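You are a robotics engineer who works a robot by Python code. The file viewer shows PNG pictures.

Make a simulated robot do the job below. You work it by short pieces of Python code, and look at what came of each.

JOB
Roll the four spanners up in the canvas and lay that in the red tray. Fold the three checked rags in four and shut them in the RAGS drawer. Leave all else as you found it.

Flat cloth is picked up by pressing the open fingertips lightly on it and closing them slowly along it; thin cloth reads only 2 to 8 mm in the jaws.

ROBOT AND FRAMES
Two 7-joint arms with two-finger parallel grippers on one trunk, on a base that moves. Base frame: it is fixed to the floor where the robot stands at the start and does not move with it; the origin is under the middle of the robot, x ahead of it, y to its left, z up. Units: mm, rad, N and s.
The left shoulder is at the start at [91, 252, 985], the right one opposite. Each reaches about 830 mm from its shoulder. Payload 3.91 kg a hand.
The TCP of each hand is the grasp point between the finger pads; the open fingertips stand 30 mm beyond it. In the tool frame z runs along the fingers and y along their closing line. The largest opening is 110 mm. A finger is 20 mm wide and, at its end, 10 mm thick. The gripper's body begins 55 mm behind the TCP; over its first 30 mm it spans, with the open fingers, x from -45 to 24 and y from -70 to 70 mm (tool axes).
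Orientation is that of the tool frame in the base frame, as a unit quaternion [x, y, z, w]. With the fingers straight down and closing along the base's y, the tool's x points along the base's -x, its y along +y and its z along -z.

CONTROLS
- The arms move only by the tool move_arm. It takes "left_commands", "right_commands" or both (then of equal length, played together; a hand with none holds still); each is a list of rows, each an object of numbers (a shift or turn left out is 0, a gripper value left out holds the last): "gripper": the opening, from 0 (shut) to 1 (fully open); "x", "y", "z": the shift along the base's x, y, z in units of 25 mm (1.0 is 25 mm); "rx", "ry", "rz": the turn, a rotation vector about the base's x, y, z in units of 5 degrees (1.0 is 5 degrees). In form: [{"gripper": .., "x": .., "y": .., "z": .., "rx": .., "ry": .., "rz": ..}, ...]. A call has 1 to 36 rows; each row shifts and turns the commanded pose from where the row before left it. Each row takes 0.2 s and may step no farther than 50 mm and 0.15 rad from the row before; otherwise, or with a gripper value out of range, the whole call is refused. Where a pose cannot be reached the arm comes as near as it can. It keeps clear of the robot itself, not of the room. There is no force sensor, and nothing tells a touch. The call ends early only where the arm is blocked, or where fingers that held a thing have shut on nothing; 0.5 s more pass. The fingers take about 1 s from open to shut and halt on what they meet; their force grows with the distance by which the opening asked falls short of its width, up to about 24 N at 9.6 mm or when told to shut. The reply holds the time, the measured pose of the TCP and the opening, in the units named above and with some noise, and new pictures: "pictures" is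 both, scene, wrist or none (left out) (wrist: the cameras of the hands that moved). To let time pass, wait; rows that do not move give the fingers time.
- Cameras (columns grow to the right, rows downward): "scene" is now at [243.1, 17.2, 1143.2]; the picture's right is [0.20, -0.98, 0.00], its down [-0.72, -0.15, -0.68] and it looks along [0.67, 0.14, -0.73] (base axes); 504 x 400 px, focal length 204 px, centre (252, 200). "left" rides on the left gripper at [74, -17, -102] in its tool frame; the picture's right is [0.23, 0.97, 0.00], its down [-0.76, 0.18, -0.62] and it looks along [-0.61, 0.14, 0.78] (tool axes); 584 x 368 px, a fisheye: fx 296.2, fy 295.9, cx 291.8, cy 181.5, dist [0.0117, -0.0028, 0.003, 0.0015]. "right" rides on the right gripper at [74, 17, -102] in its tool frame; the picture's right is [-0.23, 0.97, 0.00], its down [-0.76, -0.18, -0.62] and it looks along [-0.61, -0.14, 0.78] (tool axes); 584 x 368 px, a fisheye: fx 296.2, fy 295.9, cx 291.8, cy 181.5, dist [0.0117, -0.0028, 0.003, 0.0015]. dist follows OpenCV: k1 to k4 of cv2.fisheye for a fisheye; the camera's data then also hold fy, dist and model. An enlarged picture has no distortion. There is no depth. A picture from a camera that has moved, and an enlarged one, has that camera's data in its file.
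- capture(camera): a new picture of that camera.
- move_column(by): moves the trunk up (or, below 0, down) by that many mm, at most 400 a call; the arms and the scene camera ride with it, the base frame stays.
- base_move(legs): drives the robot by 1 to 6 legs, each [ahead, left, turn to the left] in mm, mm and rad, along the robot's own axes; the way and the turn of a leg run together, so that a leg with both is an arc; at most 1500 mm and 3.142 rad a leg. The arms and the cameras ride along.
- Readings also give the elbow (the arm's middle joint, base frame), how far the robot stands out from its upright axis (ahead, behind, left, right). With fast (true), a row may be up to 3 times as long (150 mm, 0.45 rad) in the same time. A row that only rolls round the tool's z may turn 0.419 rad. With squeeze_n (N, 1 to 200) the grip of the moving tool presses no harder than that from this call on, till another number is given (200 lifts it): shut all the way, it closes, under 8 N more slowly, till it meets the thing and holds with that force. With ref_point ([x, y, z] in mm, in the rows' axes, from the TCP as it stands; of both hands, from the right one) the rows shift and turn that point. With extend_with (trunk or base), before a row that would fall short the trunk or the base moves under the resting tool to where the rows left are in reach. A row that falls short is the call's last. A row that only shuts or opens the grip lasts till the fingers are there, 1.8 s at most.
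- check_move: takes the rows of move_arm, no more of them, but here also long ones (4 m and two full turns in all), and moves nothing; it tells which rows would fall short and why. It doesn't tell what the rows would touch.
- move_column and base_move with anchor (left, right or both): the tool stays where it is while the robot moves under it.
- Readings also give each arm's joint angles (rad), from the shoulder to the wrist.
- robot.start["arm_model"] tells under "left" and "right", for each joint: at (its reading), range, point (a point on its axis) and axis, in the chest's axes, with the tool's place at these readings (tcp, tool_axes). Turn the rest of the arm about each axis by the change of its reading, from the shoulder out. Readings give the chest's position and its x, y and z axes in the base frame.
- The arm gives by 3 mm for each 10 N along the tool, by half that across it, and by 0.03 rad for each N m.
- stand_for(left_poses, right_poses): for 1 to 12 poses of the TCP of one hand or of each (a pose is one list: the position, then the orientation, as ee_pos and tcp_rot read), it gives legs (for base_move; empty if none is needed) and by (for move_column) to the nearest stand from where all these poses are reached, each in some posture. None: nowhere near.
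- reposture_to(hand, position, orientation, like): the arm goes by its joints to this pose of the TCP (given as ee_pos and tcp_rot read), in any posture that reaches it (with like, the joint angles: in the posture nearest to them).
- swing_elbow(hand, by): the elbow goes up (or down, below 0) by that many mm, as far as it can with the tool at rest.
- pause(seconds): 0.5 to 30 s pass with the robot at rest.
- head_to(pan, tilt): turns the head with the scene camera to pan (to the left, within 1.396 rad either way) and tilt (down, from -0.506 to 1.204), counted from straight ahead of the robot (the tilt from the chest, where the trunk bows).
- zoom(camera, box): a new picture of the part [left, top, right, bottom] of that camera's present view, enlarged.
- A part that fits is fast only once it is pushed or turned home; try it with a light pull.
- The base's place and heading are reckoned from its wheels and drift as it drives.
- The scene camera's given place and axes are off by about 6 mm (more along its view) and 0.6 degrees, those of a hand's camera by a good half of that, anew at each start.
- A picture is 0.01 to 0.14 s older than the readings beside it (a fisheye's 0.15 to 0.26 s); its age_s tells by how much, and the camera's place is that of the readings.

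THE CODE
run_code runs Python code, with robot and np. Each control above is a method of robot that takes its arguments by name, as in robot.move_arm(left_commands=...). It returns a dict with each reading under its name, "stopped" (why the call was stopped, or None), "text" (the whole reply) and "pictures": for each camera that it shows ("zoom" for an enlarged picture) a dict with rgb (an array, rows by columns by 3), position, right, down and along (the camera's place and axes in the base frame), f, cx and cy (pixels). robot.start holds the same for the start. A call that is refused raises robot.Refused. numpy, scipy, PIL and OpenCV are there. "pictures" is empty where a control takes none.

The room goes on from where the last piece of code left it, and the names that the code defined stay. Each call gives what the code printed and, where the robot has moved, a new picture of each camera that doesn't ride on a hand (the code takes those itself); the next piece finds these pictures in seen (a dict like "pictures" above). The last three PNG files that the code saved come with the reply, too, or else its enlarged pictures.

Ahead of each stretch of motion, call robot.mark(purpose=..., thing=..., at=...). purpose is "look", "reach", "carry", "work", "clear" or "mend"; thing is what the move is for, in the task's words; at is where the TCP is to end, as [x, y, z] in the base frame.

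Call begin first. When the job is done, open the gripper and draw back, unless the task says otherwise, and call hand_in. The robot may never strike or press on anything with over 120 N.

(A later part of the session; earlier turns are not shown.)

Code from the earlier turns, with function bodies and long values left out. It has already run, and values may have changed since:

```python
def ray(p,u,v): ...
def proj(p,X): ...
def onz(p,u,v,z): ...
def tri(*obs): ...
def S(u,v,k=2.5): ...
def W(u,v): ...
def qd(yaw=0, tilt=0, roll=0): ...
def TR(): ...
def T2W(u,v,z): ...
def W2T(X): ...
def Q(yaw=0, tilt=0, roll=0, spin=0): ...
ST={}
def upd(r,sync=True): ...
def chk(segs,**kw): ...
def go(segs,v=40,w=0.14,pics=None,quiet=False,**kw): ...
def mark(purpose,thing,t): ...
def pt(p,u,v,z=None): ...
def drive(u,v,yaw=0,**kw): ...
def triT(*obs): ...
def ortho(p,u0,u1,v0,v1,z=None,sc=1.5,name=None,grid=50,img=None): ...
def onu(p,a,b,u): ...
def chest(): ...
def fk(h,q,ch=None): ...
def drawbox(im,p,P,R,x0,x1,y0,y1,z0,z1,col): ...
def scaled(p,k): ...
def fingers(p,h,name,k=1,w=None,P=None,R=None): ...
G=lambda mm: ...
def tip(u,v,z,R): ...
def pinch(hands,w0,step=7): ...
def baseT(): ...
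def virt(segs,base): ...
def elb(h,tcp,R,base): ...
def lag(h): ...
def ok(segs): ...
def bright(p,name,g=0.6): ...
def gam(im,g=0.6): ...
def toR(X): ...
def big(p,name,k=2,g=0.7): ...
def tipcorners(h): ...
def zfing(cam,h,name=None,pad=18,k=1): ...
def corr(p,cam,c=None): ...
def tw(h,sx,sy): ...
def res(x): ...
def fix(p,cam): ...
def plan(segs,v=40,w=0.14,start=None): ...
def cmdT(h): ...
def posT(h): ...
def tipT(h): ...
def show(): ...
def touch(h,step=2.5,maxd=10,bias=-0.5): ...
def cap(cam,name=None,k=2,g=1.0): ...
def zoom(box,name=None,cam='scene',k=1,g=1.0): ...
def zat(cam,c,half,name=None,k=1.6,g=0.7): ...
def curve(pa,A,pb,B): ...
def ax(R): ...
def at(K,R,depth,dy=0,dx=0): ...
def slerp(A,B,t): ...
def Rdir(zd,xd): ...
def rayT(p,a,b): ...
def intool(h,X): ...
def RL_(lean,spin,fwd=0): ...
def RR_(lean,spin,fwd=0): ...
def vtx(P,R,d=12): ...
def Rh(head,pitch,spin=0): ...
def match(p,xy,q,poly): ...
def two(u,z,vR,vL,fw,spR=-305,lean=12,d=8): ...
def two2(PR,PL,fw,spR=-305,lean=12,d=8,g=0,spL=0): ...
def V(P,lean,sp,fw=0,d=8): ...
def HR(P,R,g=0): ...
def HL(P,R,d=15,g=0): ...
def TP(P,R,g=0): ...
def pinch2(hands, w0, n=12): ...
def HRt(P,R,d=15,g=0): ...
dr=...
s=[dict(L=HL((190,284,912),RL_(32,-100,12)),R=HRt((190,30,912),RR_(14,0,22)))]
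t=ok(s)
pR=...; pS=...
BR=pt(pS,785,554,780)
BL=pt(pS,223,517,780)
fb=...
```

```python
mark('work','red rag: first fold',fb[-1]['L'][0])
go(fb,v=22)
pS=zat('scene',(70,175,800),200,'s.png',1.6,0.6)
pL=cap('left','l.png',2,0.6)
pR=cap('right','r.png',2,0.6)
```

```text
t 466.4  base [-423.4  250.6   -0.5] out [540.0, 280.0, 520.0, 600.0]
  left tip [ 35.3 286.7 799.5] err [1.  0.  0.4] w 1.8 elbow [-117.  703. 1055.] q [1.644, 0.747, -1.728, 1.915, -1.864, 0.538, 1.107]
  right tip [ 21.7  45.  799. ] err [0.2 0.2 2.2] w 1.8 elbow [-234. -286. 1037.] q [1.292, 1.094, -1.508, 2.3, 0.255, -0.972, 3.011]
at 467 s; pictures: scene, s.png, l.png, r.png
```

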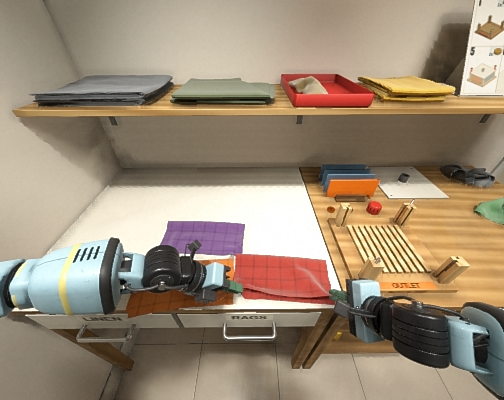

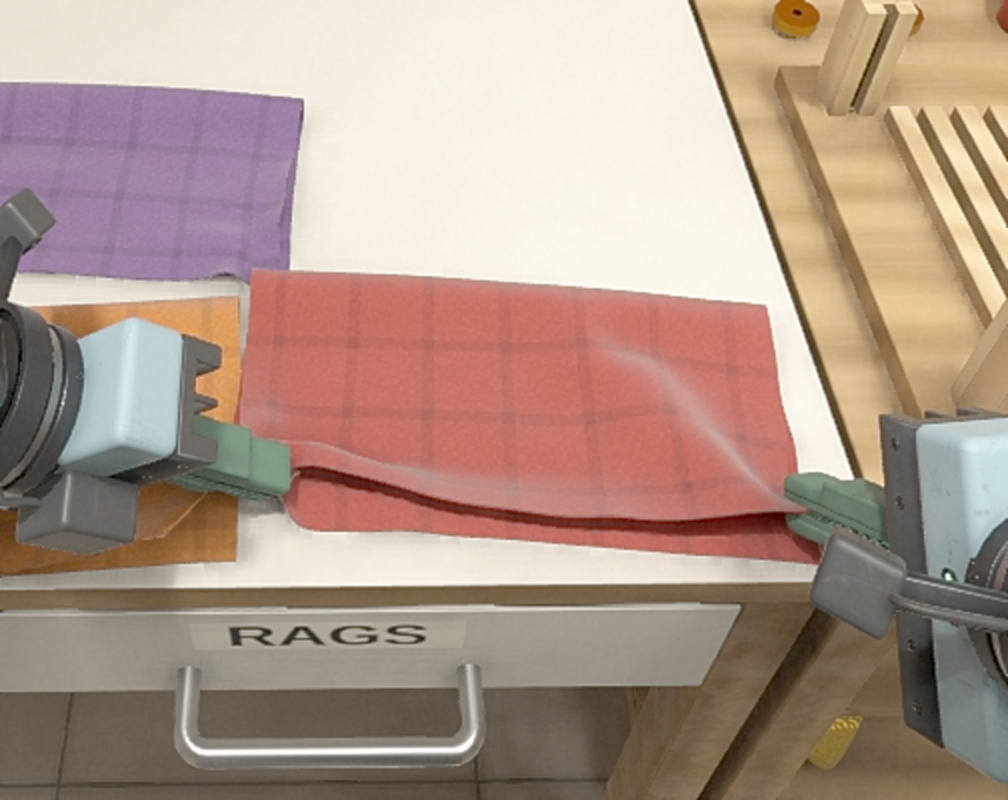

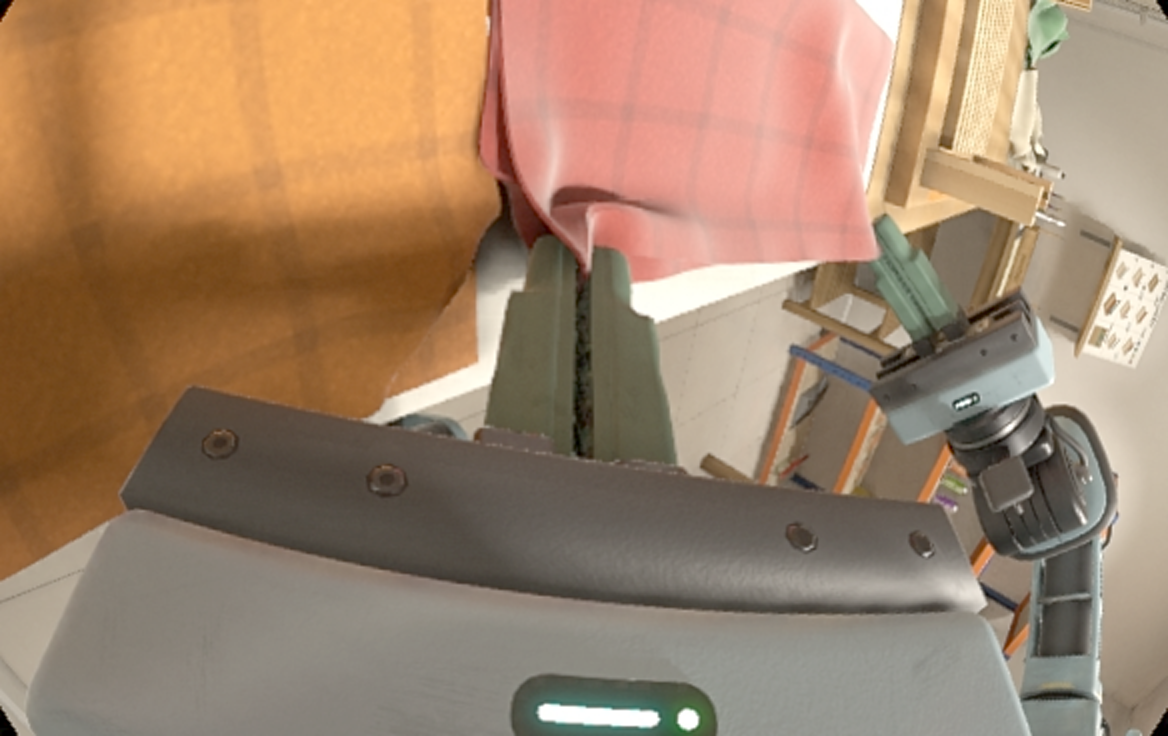

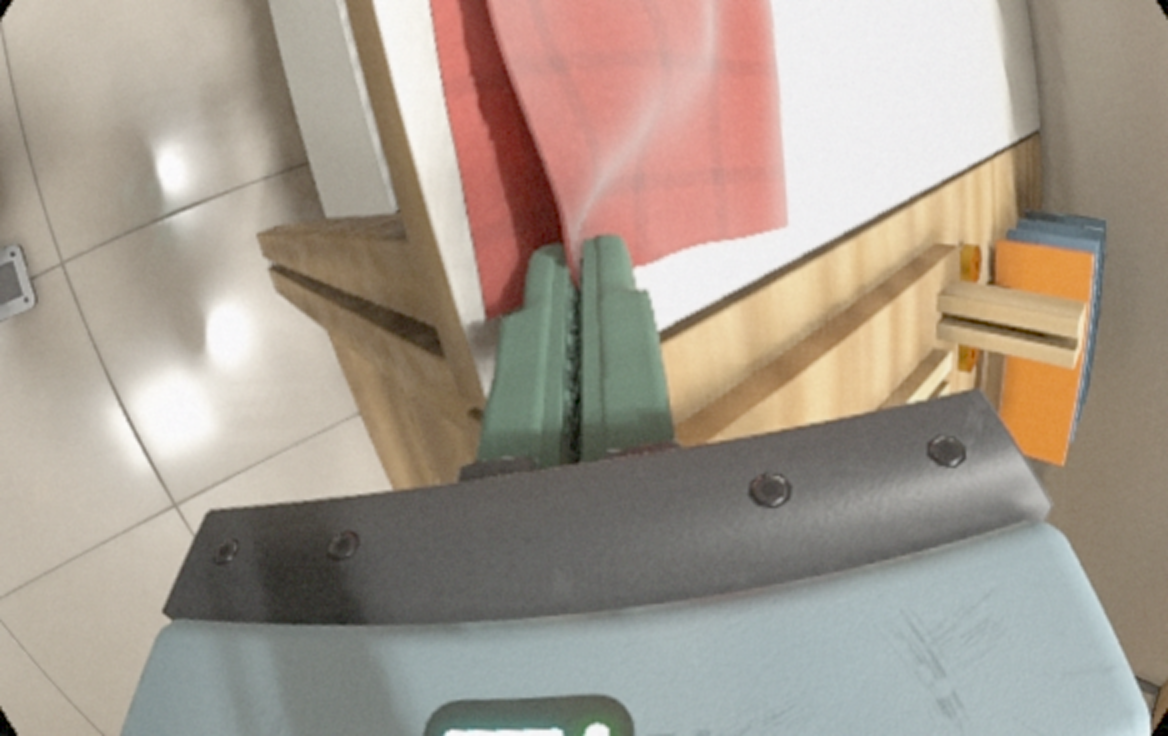

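```python
Rl=RL_(42,-88,12);Rr=RR_(14,-8,38)
PL=np.array([21,305,809.]);PR=np.array([6,41,806.])
s=[dict(L=HL(PL,Rl),R=HRt(PR,Rr),v=8),
   dict(L=(None,None,G(14)),R=(None,None,G(16))),
   dict(L=(at(PL+[0,0,3],Rl,-10),Rl,G(16)),R=(at(PR+[0,0,3],Rr,-10),Rr,G(18)),v=13),
   dict(L=TP((40,380,890),RL_(25,-90,15),G(56)),R=TP((-20,80,870),RR_(15,-45,35),G(40)),v=30)]
t=ok(s);print(t)
if t.startswith('every'):
    go(s[:1]); mark('clear','red rag',s[-1]['R'][0]); go(s[1:],v=22)
    pS=zat('scene',(70,280,800),300,'s.png',1.6,0.6)
    hS=zat('scene',(-20,260,690),110,'s2.png',1.6,0.7)
```

```text
right hand would fall short: row 10 (row 10: joint 4 at its end (1 is at the shoulder); short by 9.0 mm and 0.07 rad; the last pose is in reach with the trunk moved by 50.0 mm; with extend_with the robot looks for a place from which the rows are in reach)
at 467 s; pictures: scene
```

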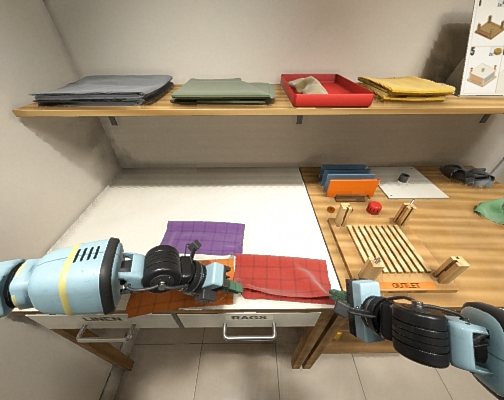

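```python
s[-1]=dict(L=TP((50,400,890),RL_(25,-90,15),G(56)),R=TP((50,70,890),RR_(15,-60,28),G(40)),v=30)
t=ok(s);print(t)
if t.startswith('every'):
    go(s[:1]); mark('clear','red rag',s[-1]['R'][0]); go(s[1:],v=22)
    pS=zat('scene',(70,280,800),300,'s.png',1.6,0.6)
    hS=zat('scene',(-20,260,690),110,'s2.png',1.6,0.7)
```

```text
every row is in reach
t 467.5  base [-423.4  250.6   -0.5] out [530.0, 280.0, 530.0, 600.0]
  left tip [ 24.4 295.1 798.5] err [1.1 0.2 0.3] w 1.8 elbow [-125.  713. 1056.] q [1.639, 0.782, -1.737, 1.953, -1.881, 0.529, 1.075]
  right tip [ 15.1  44.7 795.3] err [0.1 0.  0.7] w 1.8 elbow [-237. -286. 1035.] q [1.267, 1.096, -1.475, 2.304, 0.309, -0.979, 2.838]
t 470.3  base [-423.4  250.6   -0.5] out [540.0, 280.0, 580.0, 580.0]
  left tip [ 51.5 401.  890.1] err [1.6 1.  0.1] w 55.9 elbow [-152.  759. 1130.] q [1.92, 0.977, -1.689, 2.103, -1.761, 0.929, 1.11]
  right tip [ 51.   70.2 892.1] err [1.  0.2 2.1] w 39.8 elbow [-176. -271. 1098.] q [1.728, 1.012, -1.518, 2.267, 0.941, -1.126, 1.799]
at 470 s; pictures: scene, s.png, s2.png
```

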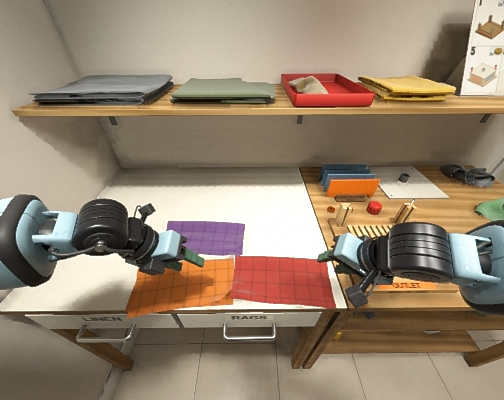

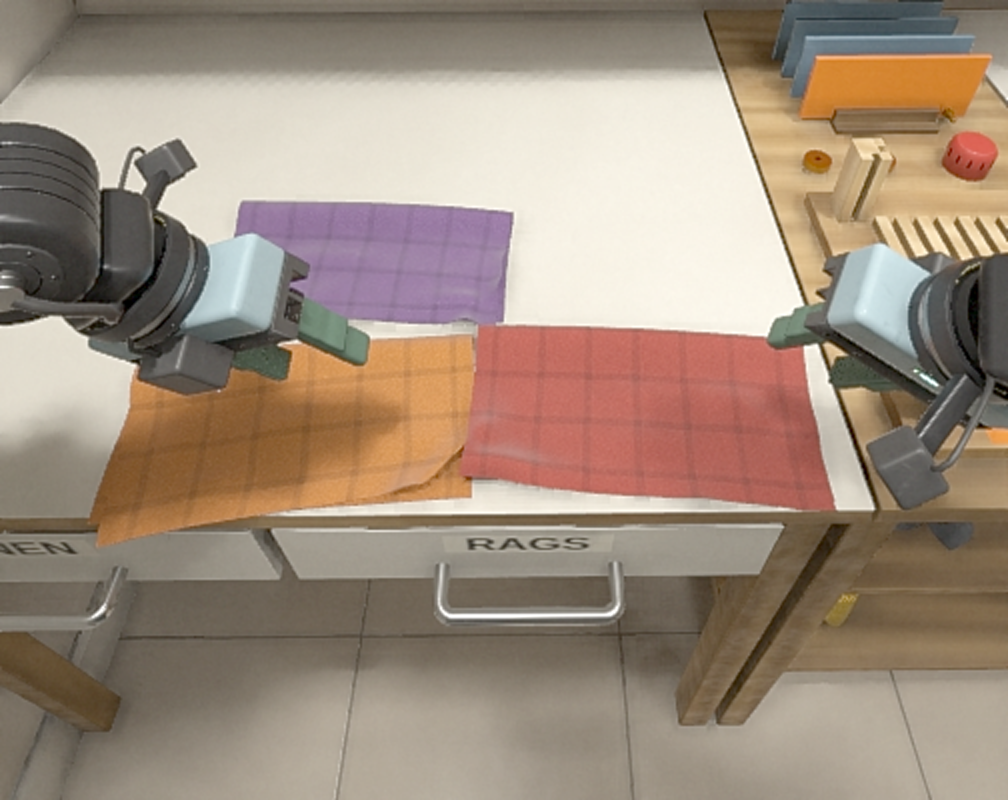

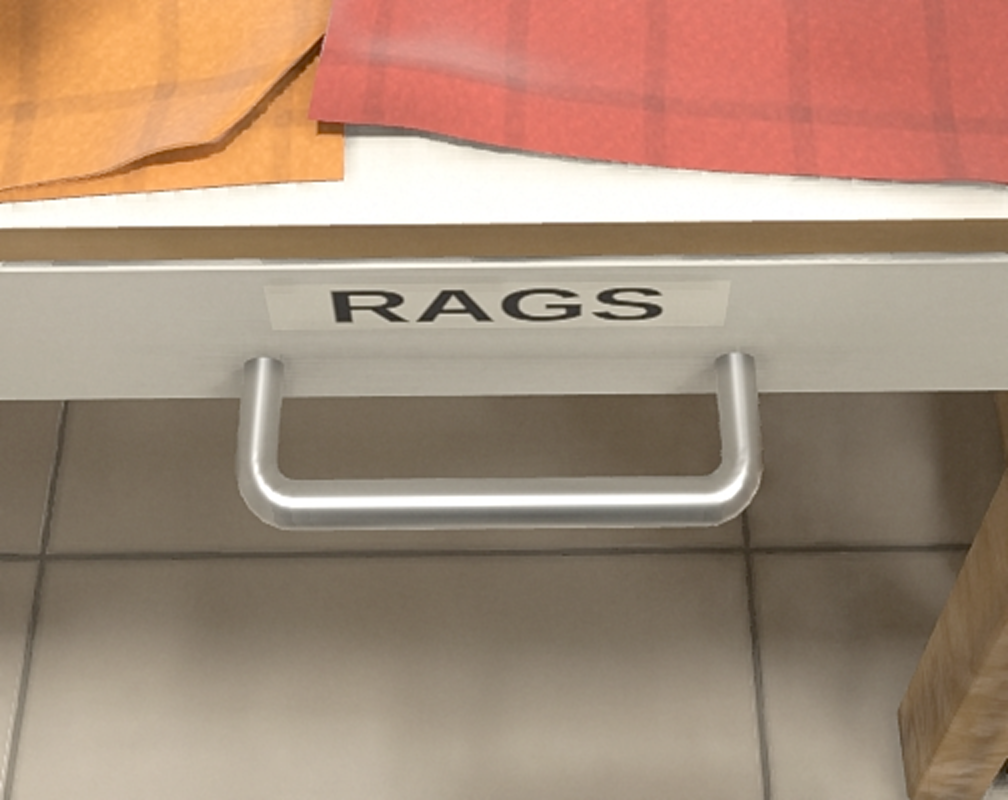

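```python
for nm,P in dict(red=[(478,326),(803,340),(834,510),(462,476)],orange=[(472,336),(471,497),(92,518),(98,544),(135,372)],purple=[(240,202),(513,212),(502,322)]).items():
    print(nm,[tuple(pt(pS,*p,783)[:2]) for p in P])
for z in (680,690,700): print(z,pt(hS,500,503,z),pt(hS,262,362,z),pt(hS,736,357,z))
base=(-545,248,0)
Rh_=RR_(25,-180,50)
T={'handle':[dict(R=((-60,230,760),Rh_,.3)),dict(R=((-33,245,685),Rh_,.3)),dict(R=((-263,245,685),Rh_,.3))],
   'red':[dict(R=TP((0,172,850),RR_(0,-180,15))),dict(R=TP((70,172,783),RR_(0,-270,15))),dict(R=TP((70,172,950),RR_(0,-270,15))),dict(R=TP((-100,110,900),RR_(0,-270,15))),dict(R=TP((-100,230,665),RR_(-30,-270,15)))],
   'redL':[dict(R=TP((0,172,850),RR_(0,-180,15))),dict(R=TP((70,172,783),RR_(0,-270,15))),dict(R=TP((70,172,950),RR_(0,-270,15))),dict(R=TP((-100,410,800),RR_(0,-270,15))),dict(R=TP((-100,275,665),RR_(35,-270,15)))],
   'orange':[dict(L=TP((55,445,783),RL_(0,-90,15))),dict(L=TP((55,445,950),RL_(0,-90,15))),dict(L=TP((-100,410,800),RL_(0,-90,15))),dict(L=TP((-100,275,665),RL_(-35,-90,15)))],
   'orangeR':[dict(L=TP((55,445,783),RL_(0,-90,15))),dict(L=TP((55,445,950),RL_(0,-90,15))),dict(L=TP((-100,100,800),RL_(0,-90,15))),dict(L=TP((-100,235,665),RL_(35,-90,15)))],
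   'purple':[dict(L=TP((215,420,785),RL_(0,-90,30)))]}
for k,v_ in T.items(): print(k,ok(virt(v_,base))[:230])
```

```text
red [(np.float64(151.5), np.float64(307.7)), (np.float64(135.5), np.float64(24.5)), (np.float64(-5.1), np.float64(42.0)), (np.float64(20.4), np.float64(311.7))]
orange [(np.float64(141.3), np.float64(312.3)), (np.float64(5.2), np.float64(303.9)), (np.float64(-8.0), np.float64(574.7)), (np.float64(-25.3), np.float64(562.4)), (np.float64(108.0), np.float64(593.0))]
purple [(np.float64(305.3), np.float64(566.5)), (np.float64(288.9), np.float64(279.9)), (np.float64(155.5), np.float64(286.6))]
680 [-41.1 262.2 680. ] [ -4.6 333.4 680. ] [ -3.9 192.1 680. ]
690 [-43.9 262.1 690. ] [ -8.  332.1 690. ] [ -7.3 193.  690. ]
700 [-46.8 261.9 700. ] [-11.4 330.9 700. ] [-10.7 194.  700. ]
handle every row is in reach
red every row is in reach
redL right hand would fall short: row 7, 8 (row 7: the arm would meet the other arm; short by 73.0 mm and 0.0 rad; another posture of the arm reaches the last pose; with extend_with the robot looks for a place from which the rows are i
orange every row is in reach
orangeR left hand would fall short: row 3 (row 3: the arm would meet the other arm; short by 48.0 mm and 0.0 rad; another posture of the arm reaches the last pose; with extend_with the robot looks for a place from which the rows are in re
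purple every row is in reach
at 470 s; pictures: scene
```

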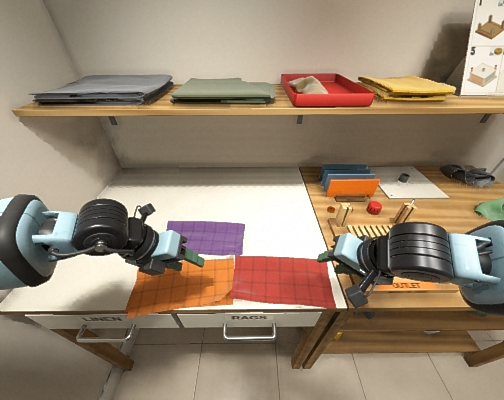

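```python
mark('reach','RAGS drawer handle',(-42,250,685))
drive(-545,248,0)
hS2=zat('scene',(-20,260,690),110,'s.png',1.6,0.7)
Rh_=RR_(22,-180,52);print(ax(Rh_).round(2))
H=np.array([-42,255,685.])
s=[dict(R=TP((-75,130,830),RR_(18,-130,38),G(40)),L=TP((-20,440,900),RL_(12,-90,15),G(58))),
   dict(R=(tuple(H-ax(Rh_)[2]*85),Rh_,G(40)),L=TP((30,470,900),RL_(5,-90,15),G(58)))]
t=ok(s);print(t)
if t.startswith('every'):
    go(s,v=30)
    hR=cap('right','r.png',2,0.7)
```

```text
leg [-1.21601e+02 -3.10700e+00  9.00000e-03] dt 1.599999999999966 
base T [-546.   243.9    0. ] yaw 0.0
t 471.9  base [-546.   243.9    0. ] out [540.0, 280.0, 580.0, 580.0]
  left tip [-71.6 401.2 890.8] err [0. 0. 0.] w 55.9 elbow [-276.  758. 1130.] q [1.92, 0.977, -1.689, 2.103, -1.763, 0.929, 1.11]
  right tip [-70.8  70.5 892.2] err [0. 0. 0.] w 39.8 elbow [-296. -272. 1098.] q [1.724, 1.014, -1.518, 2.271, 0.937, -1.126, 1.805]
[[ 0.3  -0.93 -0.23]
 [-0.62 -0.   -0.79]
 [ 0.73  0.37 -0.57]]
every row is in reach
t 476.0  base [-546.4  243.9    0. ] out [640.0, 280.0, 540.0, 420.0]
  left tip [ 30.9 469.9 899.7] err [ 0.9 -0.2 -0.3] w 58.9 elbow [-231.  715. 1155.] q [2.044, 0.794, -1.735, 1.721, -1.735, 1.204, 0.956]
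  right tip [-81.5 235.  716.3] err [ 0.6  0.6 -0.2] w 39.8 elbow [-205. -106. 1007.] q [1.592, 0.379, -2.175, 1.881, -0.232, -1.112, 0.621]
at 476 s; pictures: scene, s.png, r.png
```

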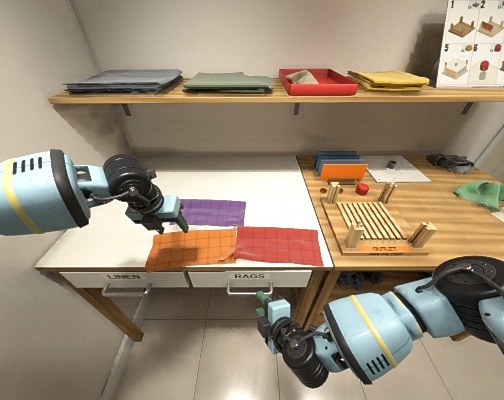

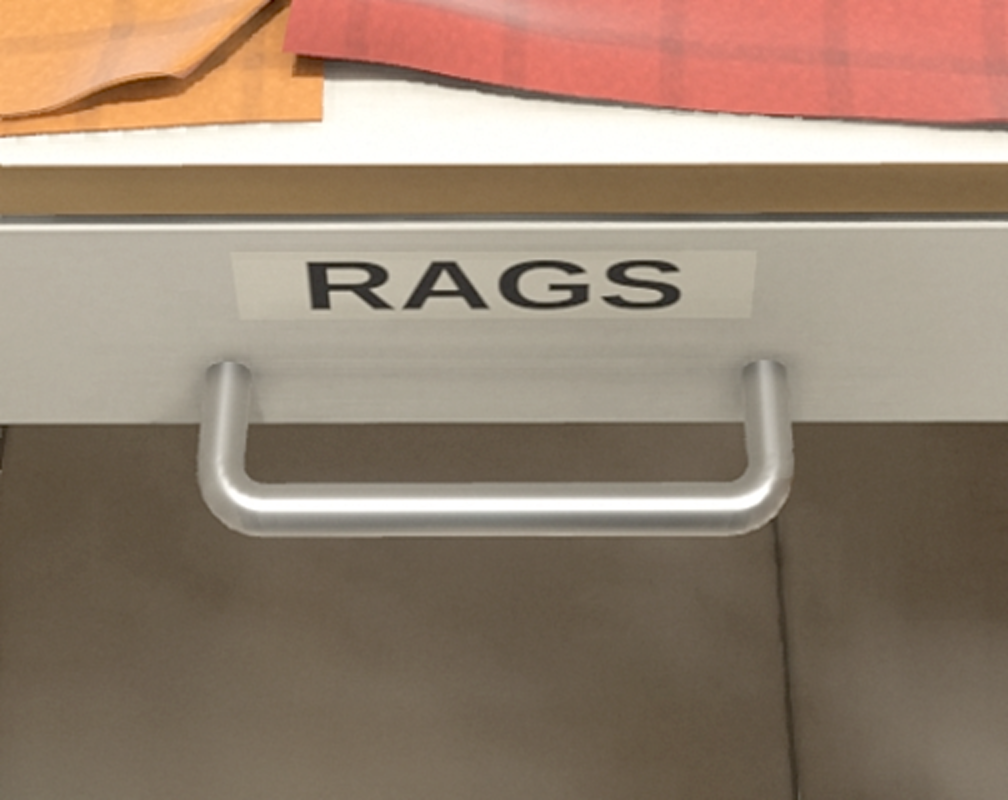

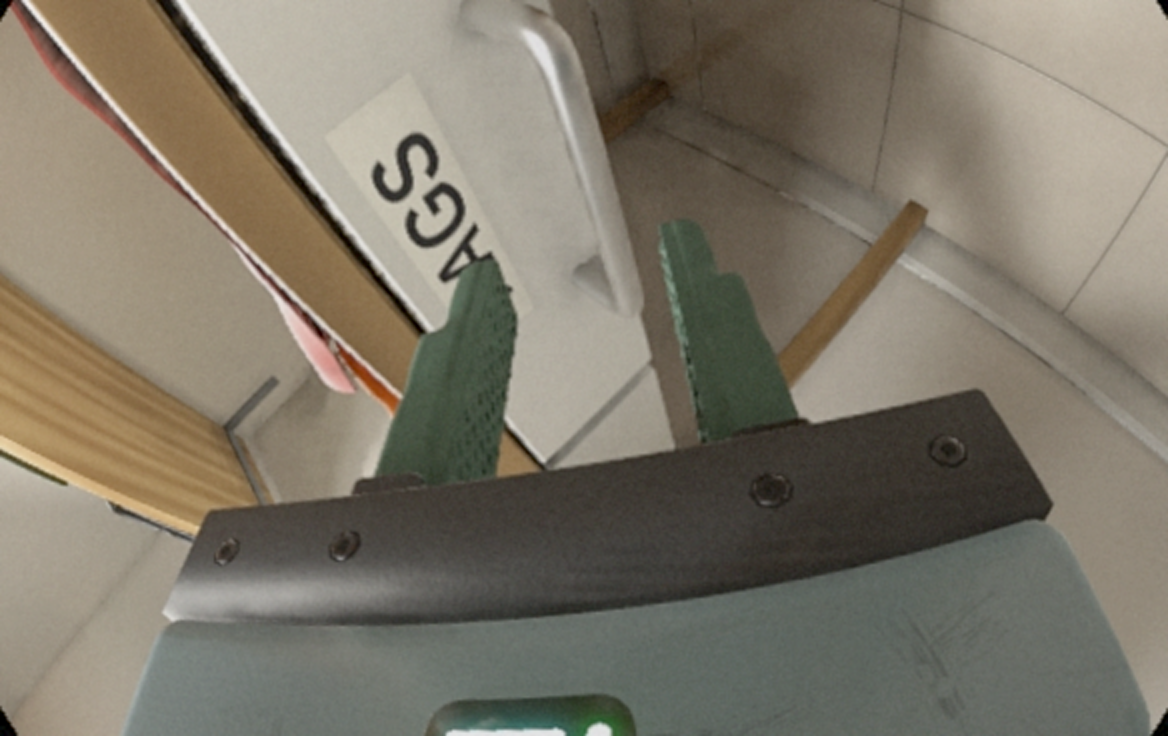

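```python
bar=[(545,45),(565,90),(590,160),(612,235),(628,300)]
for xy in [(700,509),(600,509),(500,509),(400,509),(300,509)]: print(xy,match(hS2,xy,hR,bar))
print('label',triT((hS2,755,251),(hR,326,137)),triT((hS2,752,318),(hR,408,73)))
print('post L',triT((hS2,228,368),(hR,588,272)),'post R',triT((hS2,764,366),(hR,480,12)))
print('bottom edge',match(hS2,(300,424),hR,[(548,0),(600,130),(650,355),(675,450)]))
```

```text
(700, 509) (np.float64(0.0), array([-43.2, 211.7, 683.5]), array([564.,  88.]))
(600, 509) (np.float64(0.0), array([-42.2, 236.6, 681.4]), array([585., 146.]))
(500, 509) (np.float64(0.1), array([-41.6, 261.6, 680.3]), array([601., 198.]))
(400, 509) (np.float64(0.2), array([-41.3, 286.7, 679.6]), array([614., 242.]))
(300, 509) (np.float64(0.1), array([-42.1, 311.9, 680.9]), array([624., 284.]))
label (array([ -7.5, 199.2, 742.1]), [0.7, 0.7]) (array([ -8.3, 198.2, 711.6]), [0.5, 0.5])
post L (array([ -6.3, 334.8, 677.9]), [2.8, 2.8]) post R (array([ -6.1, 194.1, 682. ]), [1.4, 1.4])
bottom edge (np.float64(0.8), array([ -5.3, 316.6, 650.1]), array([618., 209.]))
at 476 s; pictures: none, as the robot has not moved
```

```python
H=np.array([-42,258,681.])
s=[dict(R=(at(H,Rh_,-18),Rh_,G(30)),v=22),dict(R=(at(H,Rh_,15),Rh_,G(28)),v=13),dict(R=(None,None,0))]
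mark('reach','RAGS drawer handle',s[1]['R'][0])
go(s)
print('w',ST['right_gripper_width'])
if 7<ST['right_gripper_width']<16:
    p0=np.array(cmdT('right'))
    mark('work','RAGS drawer: pull it open',tuple(p0+[-230,0,0]))
    go([dict(R=(tuple(p0+[-15,0,0]),None,None),v=6),dict(R=(tuple(p0+[-140,0,0]),None,None),v=18)])
    pS=zat('scene',(-80,260,700),260,'s.png',1.6,0.7)
```

```text
t 477.9  base [-546.4  243.9    0. ] out [640.0, 280.0, 540.0, 380.0]
  left tip [ 30.6 469.9 899.5] err [ 0.6 -0.1 -0.5] w 58.9 elbow [-231.  715. 1156.] q [2.04, 0.792, -1.737, 1.721, -1.737, 1.203, 0.956]
  right tip [-30.2 264.5 672.6] err [0.8 0.8 0. ] w 11.8 elbow [-204.  -62.  987.] q [1.532, 0.244, -2.149, 1.55, -0.229, -0.929, 0.667]
w 11.8
t 480.3  base [-546.4  243.9    0. ] out [640.0, 280.0, 540.0, 390.0]
  left tip [ 31.  470.  899.3] err [ 1.   0.  -0.7] w 58.9 elbow [-231.  715. 1156.] q [2.04, 0.792, -1.735, 1.721, -1.735, 1.203, 0.956]
  right tip [-165.8  264.6  673.4] err [5.  1.  0.7] w 11.8 elbow [-236.  -72.  946.] q [1.379, 0.271, -2.206, 1.85, -0.368, -1.304, 0.632]
at 480 s; pictures: scene, s.png
```

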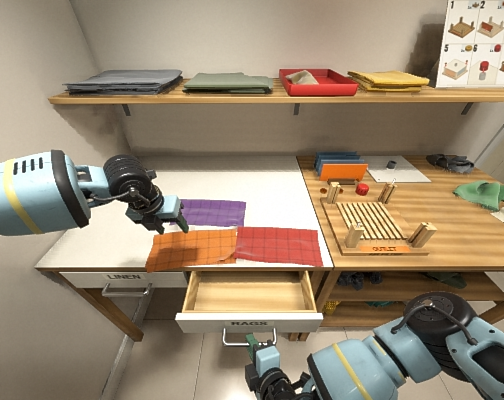

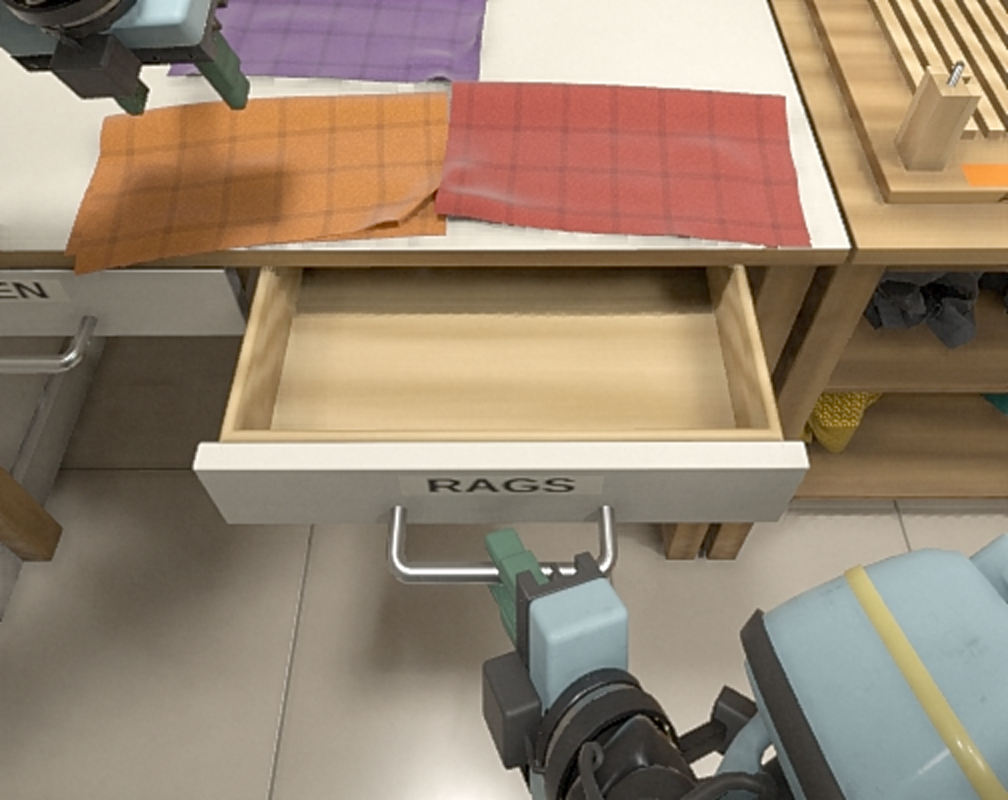

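```python
s=[dict(R=(tuple(p0+[-236,0,0]),None,None),v=18)]
t=ok(s);print(t)
if t.startswith('every'):
    go(s)
    pS=zat('scene',(-110,260,700),260,'s.png',1.6,0.7)
```

```text
every row is in reach
t 481.8  base [-546.4  243.9    0. ] out [640.0, 280.0, 540.0, 390.0]
  left tip [ 31.  470.  899.3] err [ 1.   0.  -0.7] w 58.9 elbow [-231.  715. 1156.] q [2.04, 0.794, -1.735, 1.721, -1.735, 1.203, 0.956]
  right tip [-261.8  264.9  674. ] err [5.  1.4 1.3] w 11.8 elbow [-284.  -74.  898.] q [1.169, 0.278, -2.206, 1.957, -0.525, -1.501, 0.536]
at 482 s; pictures: scene, s.png
```

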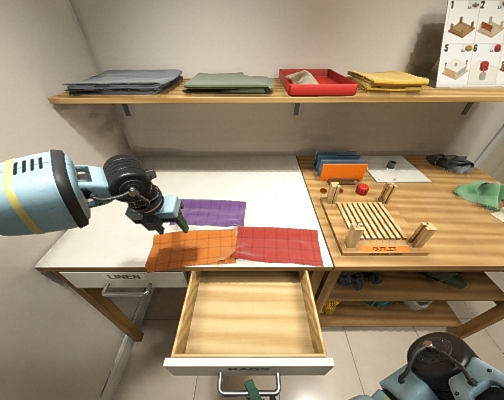

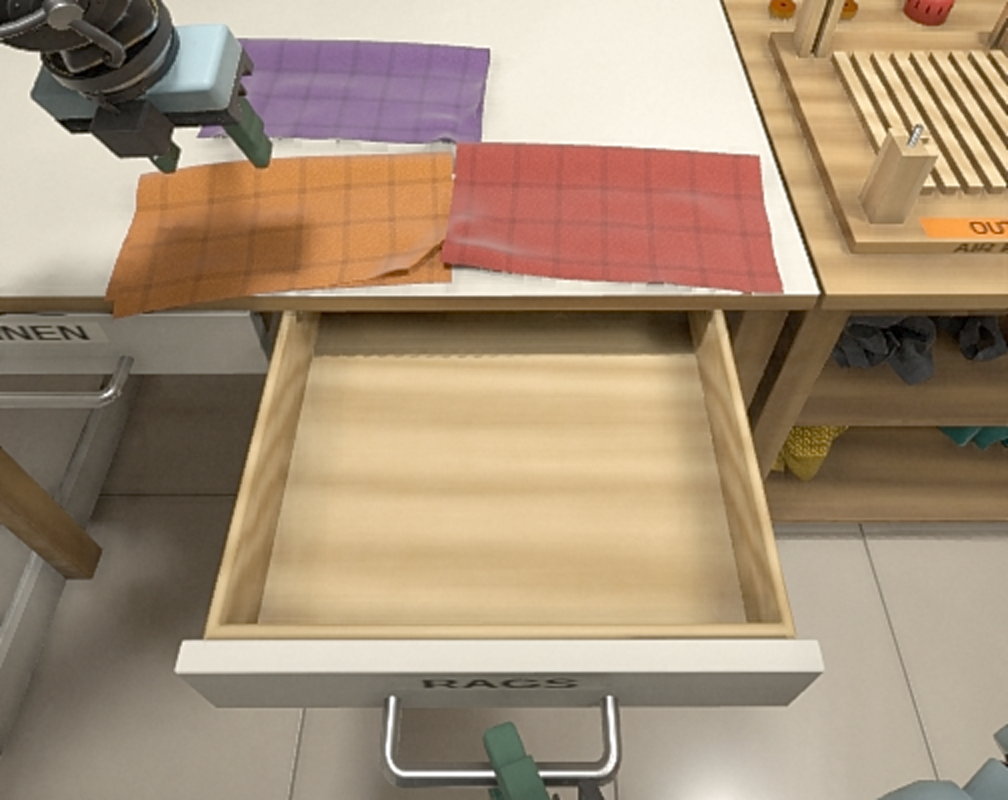

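```python
for z in (740,745,750): print('front top',z,pt(pS,176,671,z),pt(pS,822,672,z),pt(pS,180,641,z))
for z in (735,742): print('rim inner',z,pt(pS,217,624,z),pt(pS,782,624,z),pt(pS,292,311,z),pt(pS,712,310,z))
for z in (650,660,670): print('floor',z,pt(pS,260,624,z),pt(pS,744,624,z),pt(pS,312,355,z),pt(pS,695,353,z))
rS=zat('scene',(70,172,783),170,'s.png',1.6,0.6)
q=zoom((225,215,335,275),None,'scene')
ortho(q,-30,180,0,340,z=783,sc=3,grid=20,name='o.png')
```

```text
front top 740 [-234.4  457.5  740. ] [-234.2   69.1  740. ] [-219.8  459.9  740. ]
front top 745 [-235.3  455.8  745. ] [-235.1   70.6  745. ] [-220.8  458.2  745. ]
front top 750 [-236.3  454.   750. ] [-236.1   72.2  750. ] [-221.9  456.4  750. ]
rim inner 735 [-210.   441.2  735. ] [-209.4   85.4  735. ] [  7.  441.6 735. ] [  7.9  87.1 735. ]
rim inner 742 [-211.6  439.   742. ] [-211.    87.4  742. ] [  2.8 439.4 742. ] [  3.7  89.1 742. ]
floor 650 [-190.4  437.2  650. ] [-189.9   88.9  650. ] [ 13.  440.5 650. ] [ 15.   87.7 650. ]
floor 660 [-192.7  434.5  660. ] [-192.2   91.3  660. ] [  7.7 437.7 660. ] [  9.6  90.1 660. ]
floor 670 [-195.   431.8  670. ] [-194.5   93.7  670. ] [  2.4 434.9 670. ] [  4.3  92.5 670. ]
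at 482 s; pictures: s.png, o.png
```

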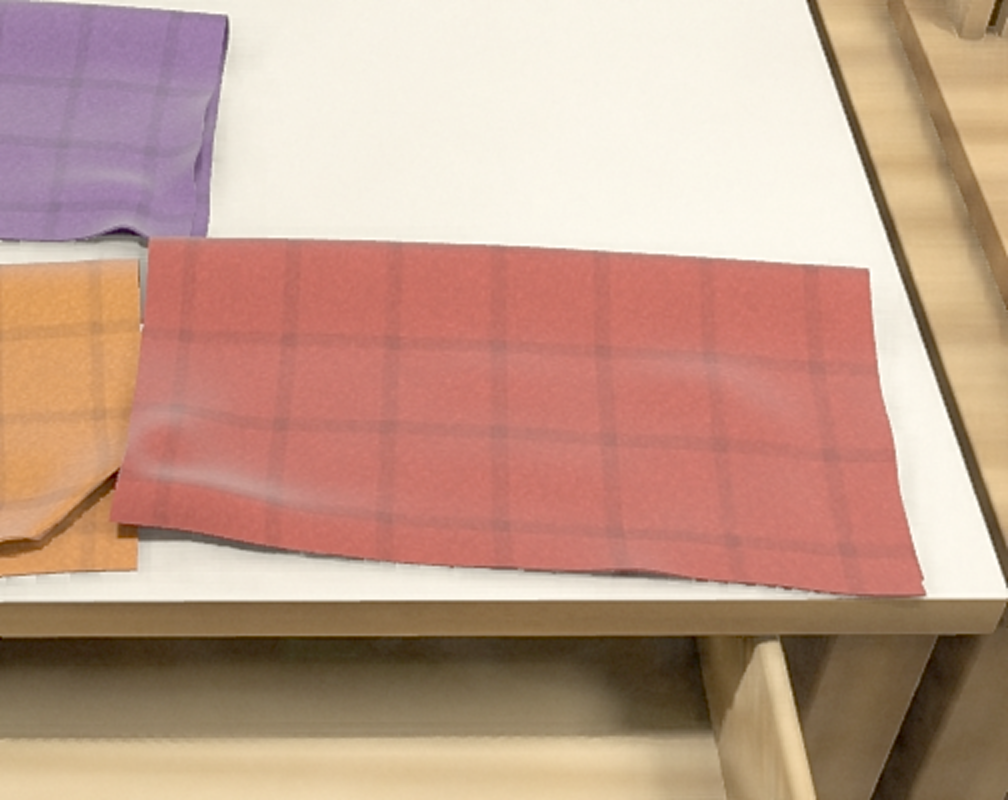

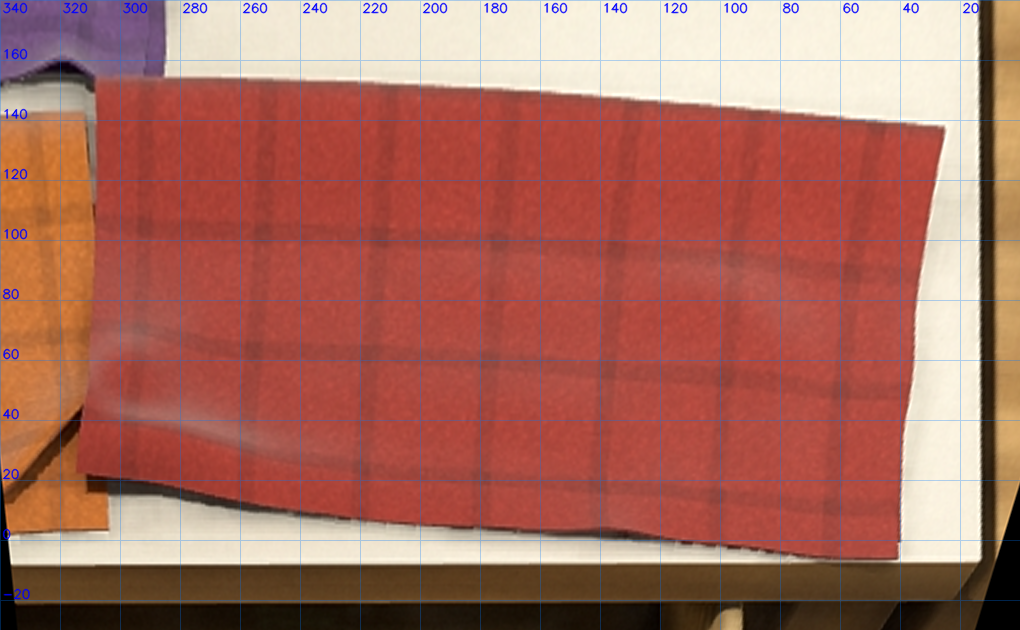

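```python
pn=np.array(posT('right')); zf=ax(Rh_)[2]
tl=12;Rp=Q(-4.5,tl,0,180);zt=781.3+10*np.sin(np.radians(tl));c=(68,174)
s=[dict(R=(tuple(pn),None,G(28)),n=2),dict(R=(tuple(pn-zf*32),Rh_,G(30)),v=16),
   dict(R=TP((-275,215,785),RR_(20,-195,42),G(45)),v=28),
   dict(R=TP((-130,180,865),RR_(10,-240,25),G(60)),v=40),
   dict(R=TP((c[0]-15,c[1],zt+40),Rp,G(60)),v=40),dict(R=TP((c[0]-2,c[1],zt+12),Rp,G(60)),v=16),dict(R=TP((c[0],c[1],zt),Rp,G(60)),v=6)]
t=ok(s);print(t)
if t.startswith('every'):
    mark('clear','RAGS drawer handle',s[1]['R'][0]); go(s[:2],quiet=True)
    mark('reach','red rag, middle line',s[-1]['R'][0]); go(s[2:]); print('lag',lag('right'))
    zR=cap('right','r.png',2,0.6)
```

```text
every row is in reach
t 488.0  base [-546.4  243.9    0. ] out [680.0, 280.0, 540.0, 370.0]
  left tip [ 30.4 469.6 899.3] err [ 0.5 -0.4 -0.7] w 58.9 elbow [-231.  715. 1156.] q [2.039, 0.792, -1.737, 1.721, -1.737, 1.201, 0.958]
  right tip [ 69.5 174.9 784.9] err [1.5 0.9 1.5] w 59.8 elbow [-159.  -43. 1120.] q [1.943, 0.194, -1.986, 1.192, 1.461, -1.058, -1.981]
lag 1.476455069808253
at 488 s; pictures: scene, r.png
```

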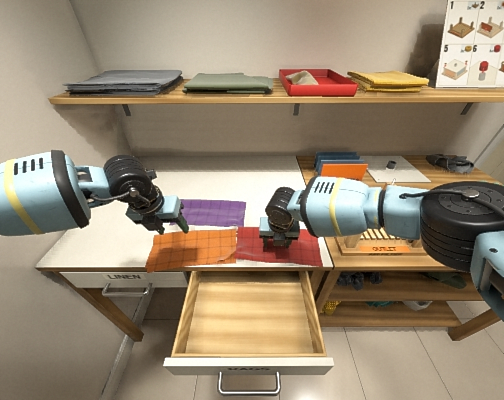

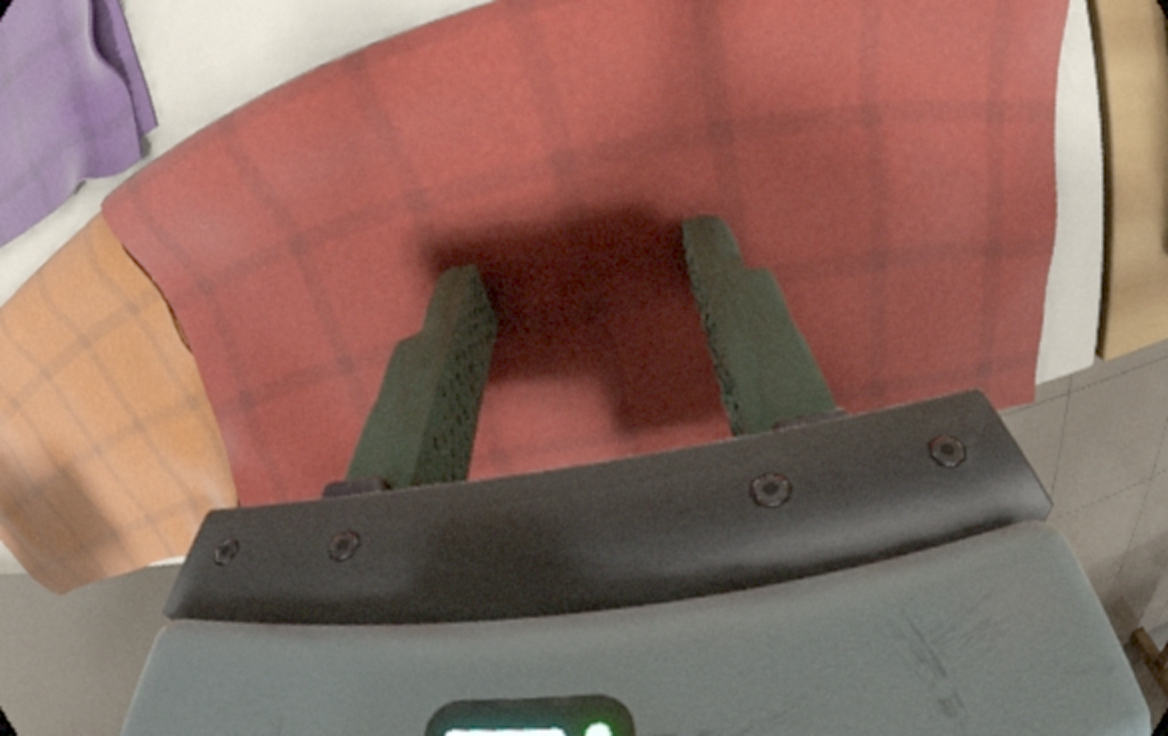

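```python
mark('work','red rag: pinch up its middle line',cmdT('right'))
p=np.array(cmdT('right'))
go([dict(R=(tuple(p-[0,0,0.8]),None,G(60))),dict(R=(None,None,G(32)),n=3)]);print('lag',lag('right'))
zR=cap('right','r.png',2,0.6)
rS=zat('scene',(50,172,783),170,'s.png',1.6,0.6)
```

```text
t 489.6  base [-546.4  243.9    0. ] out [680.0, 280.0, 540.0, 370.0]
  left tip [ 30.2 469.5 899.6] err [ 0.3 -0.4 -0.4] w 58.9 elbow [-231.  715. 1156.] q [2.039, 0.792, -1.737, 1.721, -1.737, 1.201, 0.958]
  right tip [ 69.7 174.9 784.8] err [1.5 1.  2.2] w 30.0 elbow [-159.  -43. 1120.] q [1.944, 0.194, -1.988, 1.199, 1.45, -1.054, -1.972]
lag 2.1764550698082985
at 490 s; pictures: scene, r.png, s.png
```

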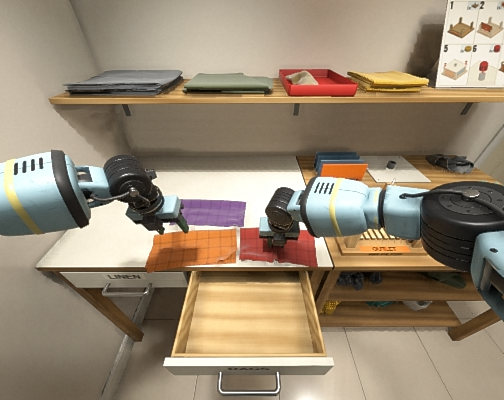

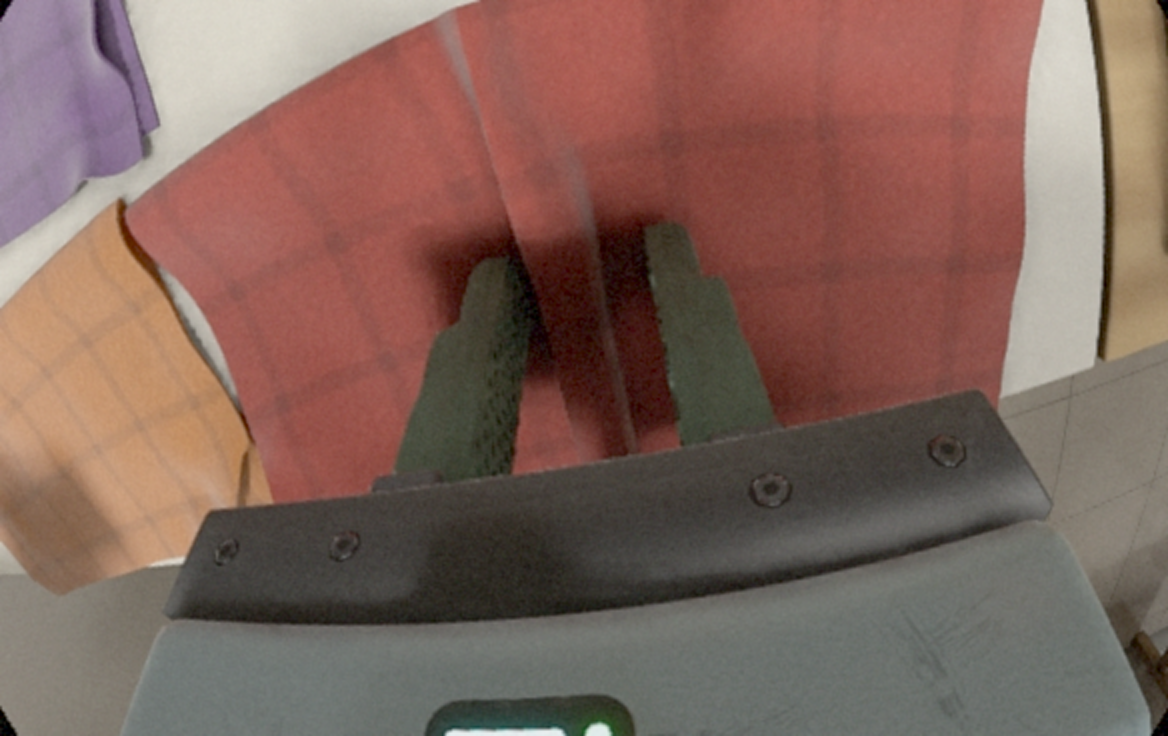

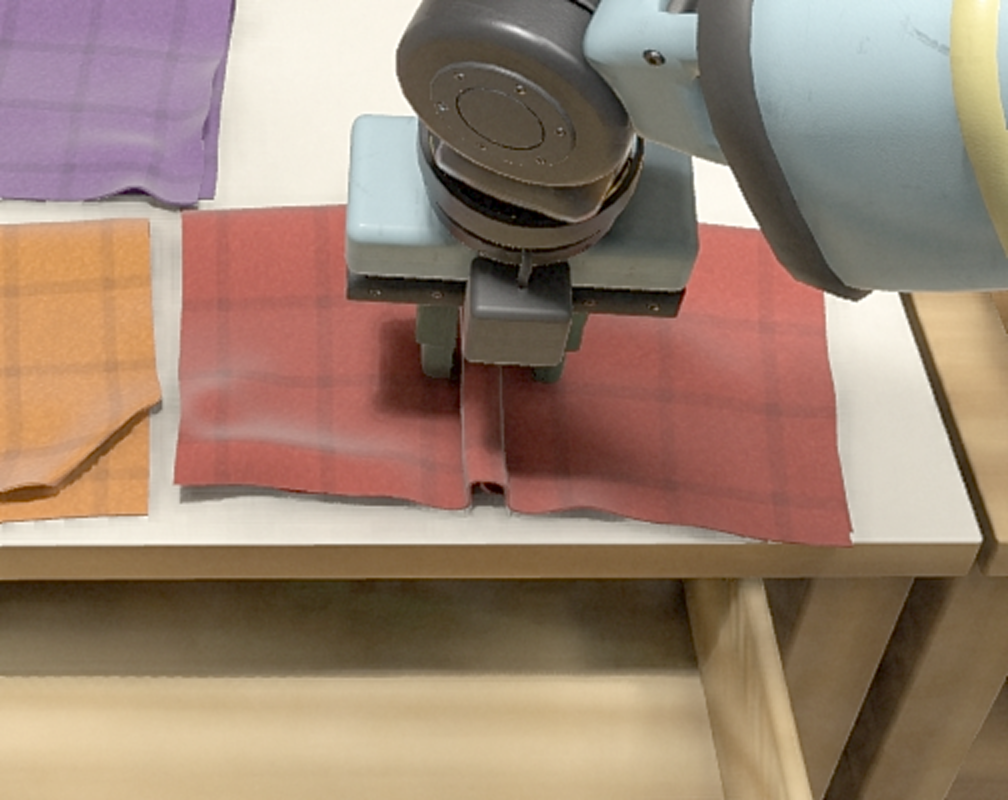

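```python
go([dict(R=(None,None,G(14)),n=2),dict(R=(None,None,0))]);
print('w',ST['right_gripper_width'])
zR=cap('right','r0.png',2,0.6)
if ST['right_gripper_width']>2:
    Rc=Q(0,12,0,180)
    s=[dict(R=TP((68,174,815),Rp),v=12),dict(R=TP((62,174,935),Rp),v=22)]
    mark('work','red rag: second fold, lift it by its middle line',s[-1]['R'][0])
    go(s)
    rS=zat('scene',(60,174,870),130,'s.png',1.6,0.6)
    zR=cap('right','r.png',2,0.6)
```

```text
t 491.3  base [-546.4  243.9    0. ] out [680.0, 280.0, 540.0, 370.0]
  left tip [ 30.5 469.7 899.5] err [ 0.6 -0.3 -0.5] w 58.9 elbow [-231.  715. 1156.] q [2.039, 0.792, -1.737, 1.721, -1.737, 1.203, 0.958]
  right tip [ 69.7 176.1 784.7] err [1.6 1.9 2.1] w 9.7 elbow [-159.  -44. 1119.] q [1.941, 0.195, -1.981, 1.194, 1.457, -1.054, -1.983]
w 9.7
t 494.1  base [-546.4  243.9    0. ] out [680.0, 280.0, 540.0, 390.0]
  left tip [ 30.8 469.6 899.5] err [ 0.9 -0.4 -0.5] w 58.9 elbow [-231.  715. 1155.] q [2.042, 0.794, -1.735, 1.723, -1.735, 1.204, 0.958]
  right tip [ 63.  175.4 934.5] err [ 1.   1.3 -0.4] w 3.4 elbow [-165.  -69. 1205.] q [2.201, 0.274, -1.883, 1.365, 1.613, -1.267, -1.981]
at 495 s; pictures: scene, r0.png, s.png, r.png
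```

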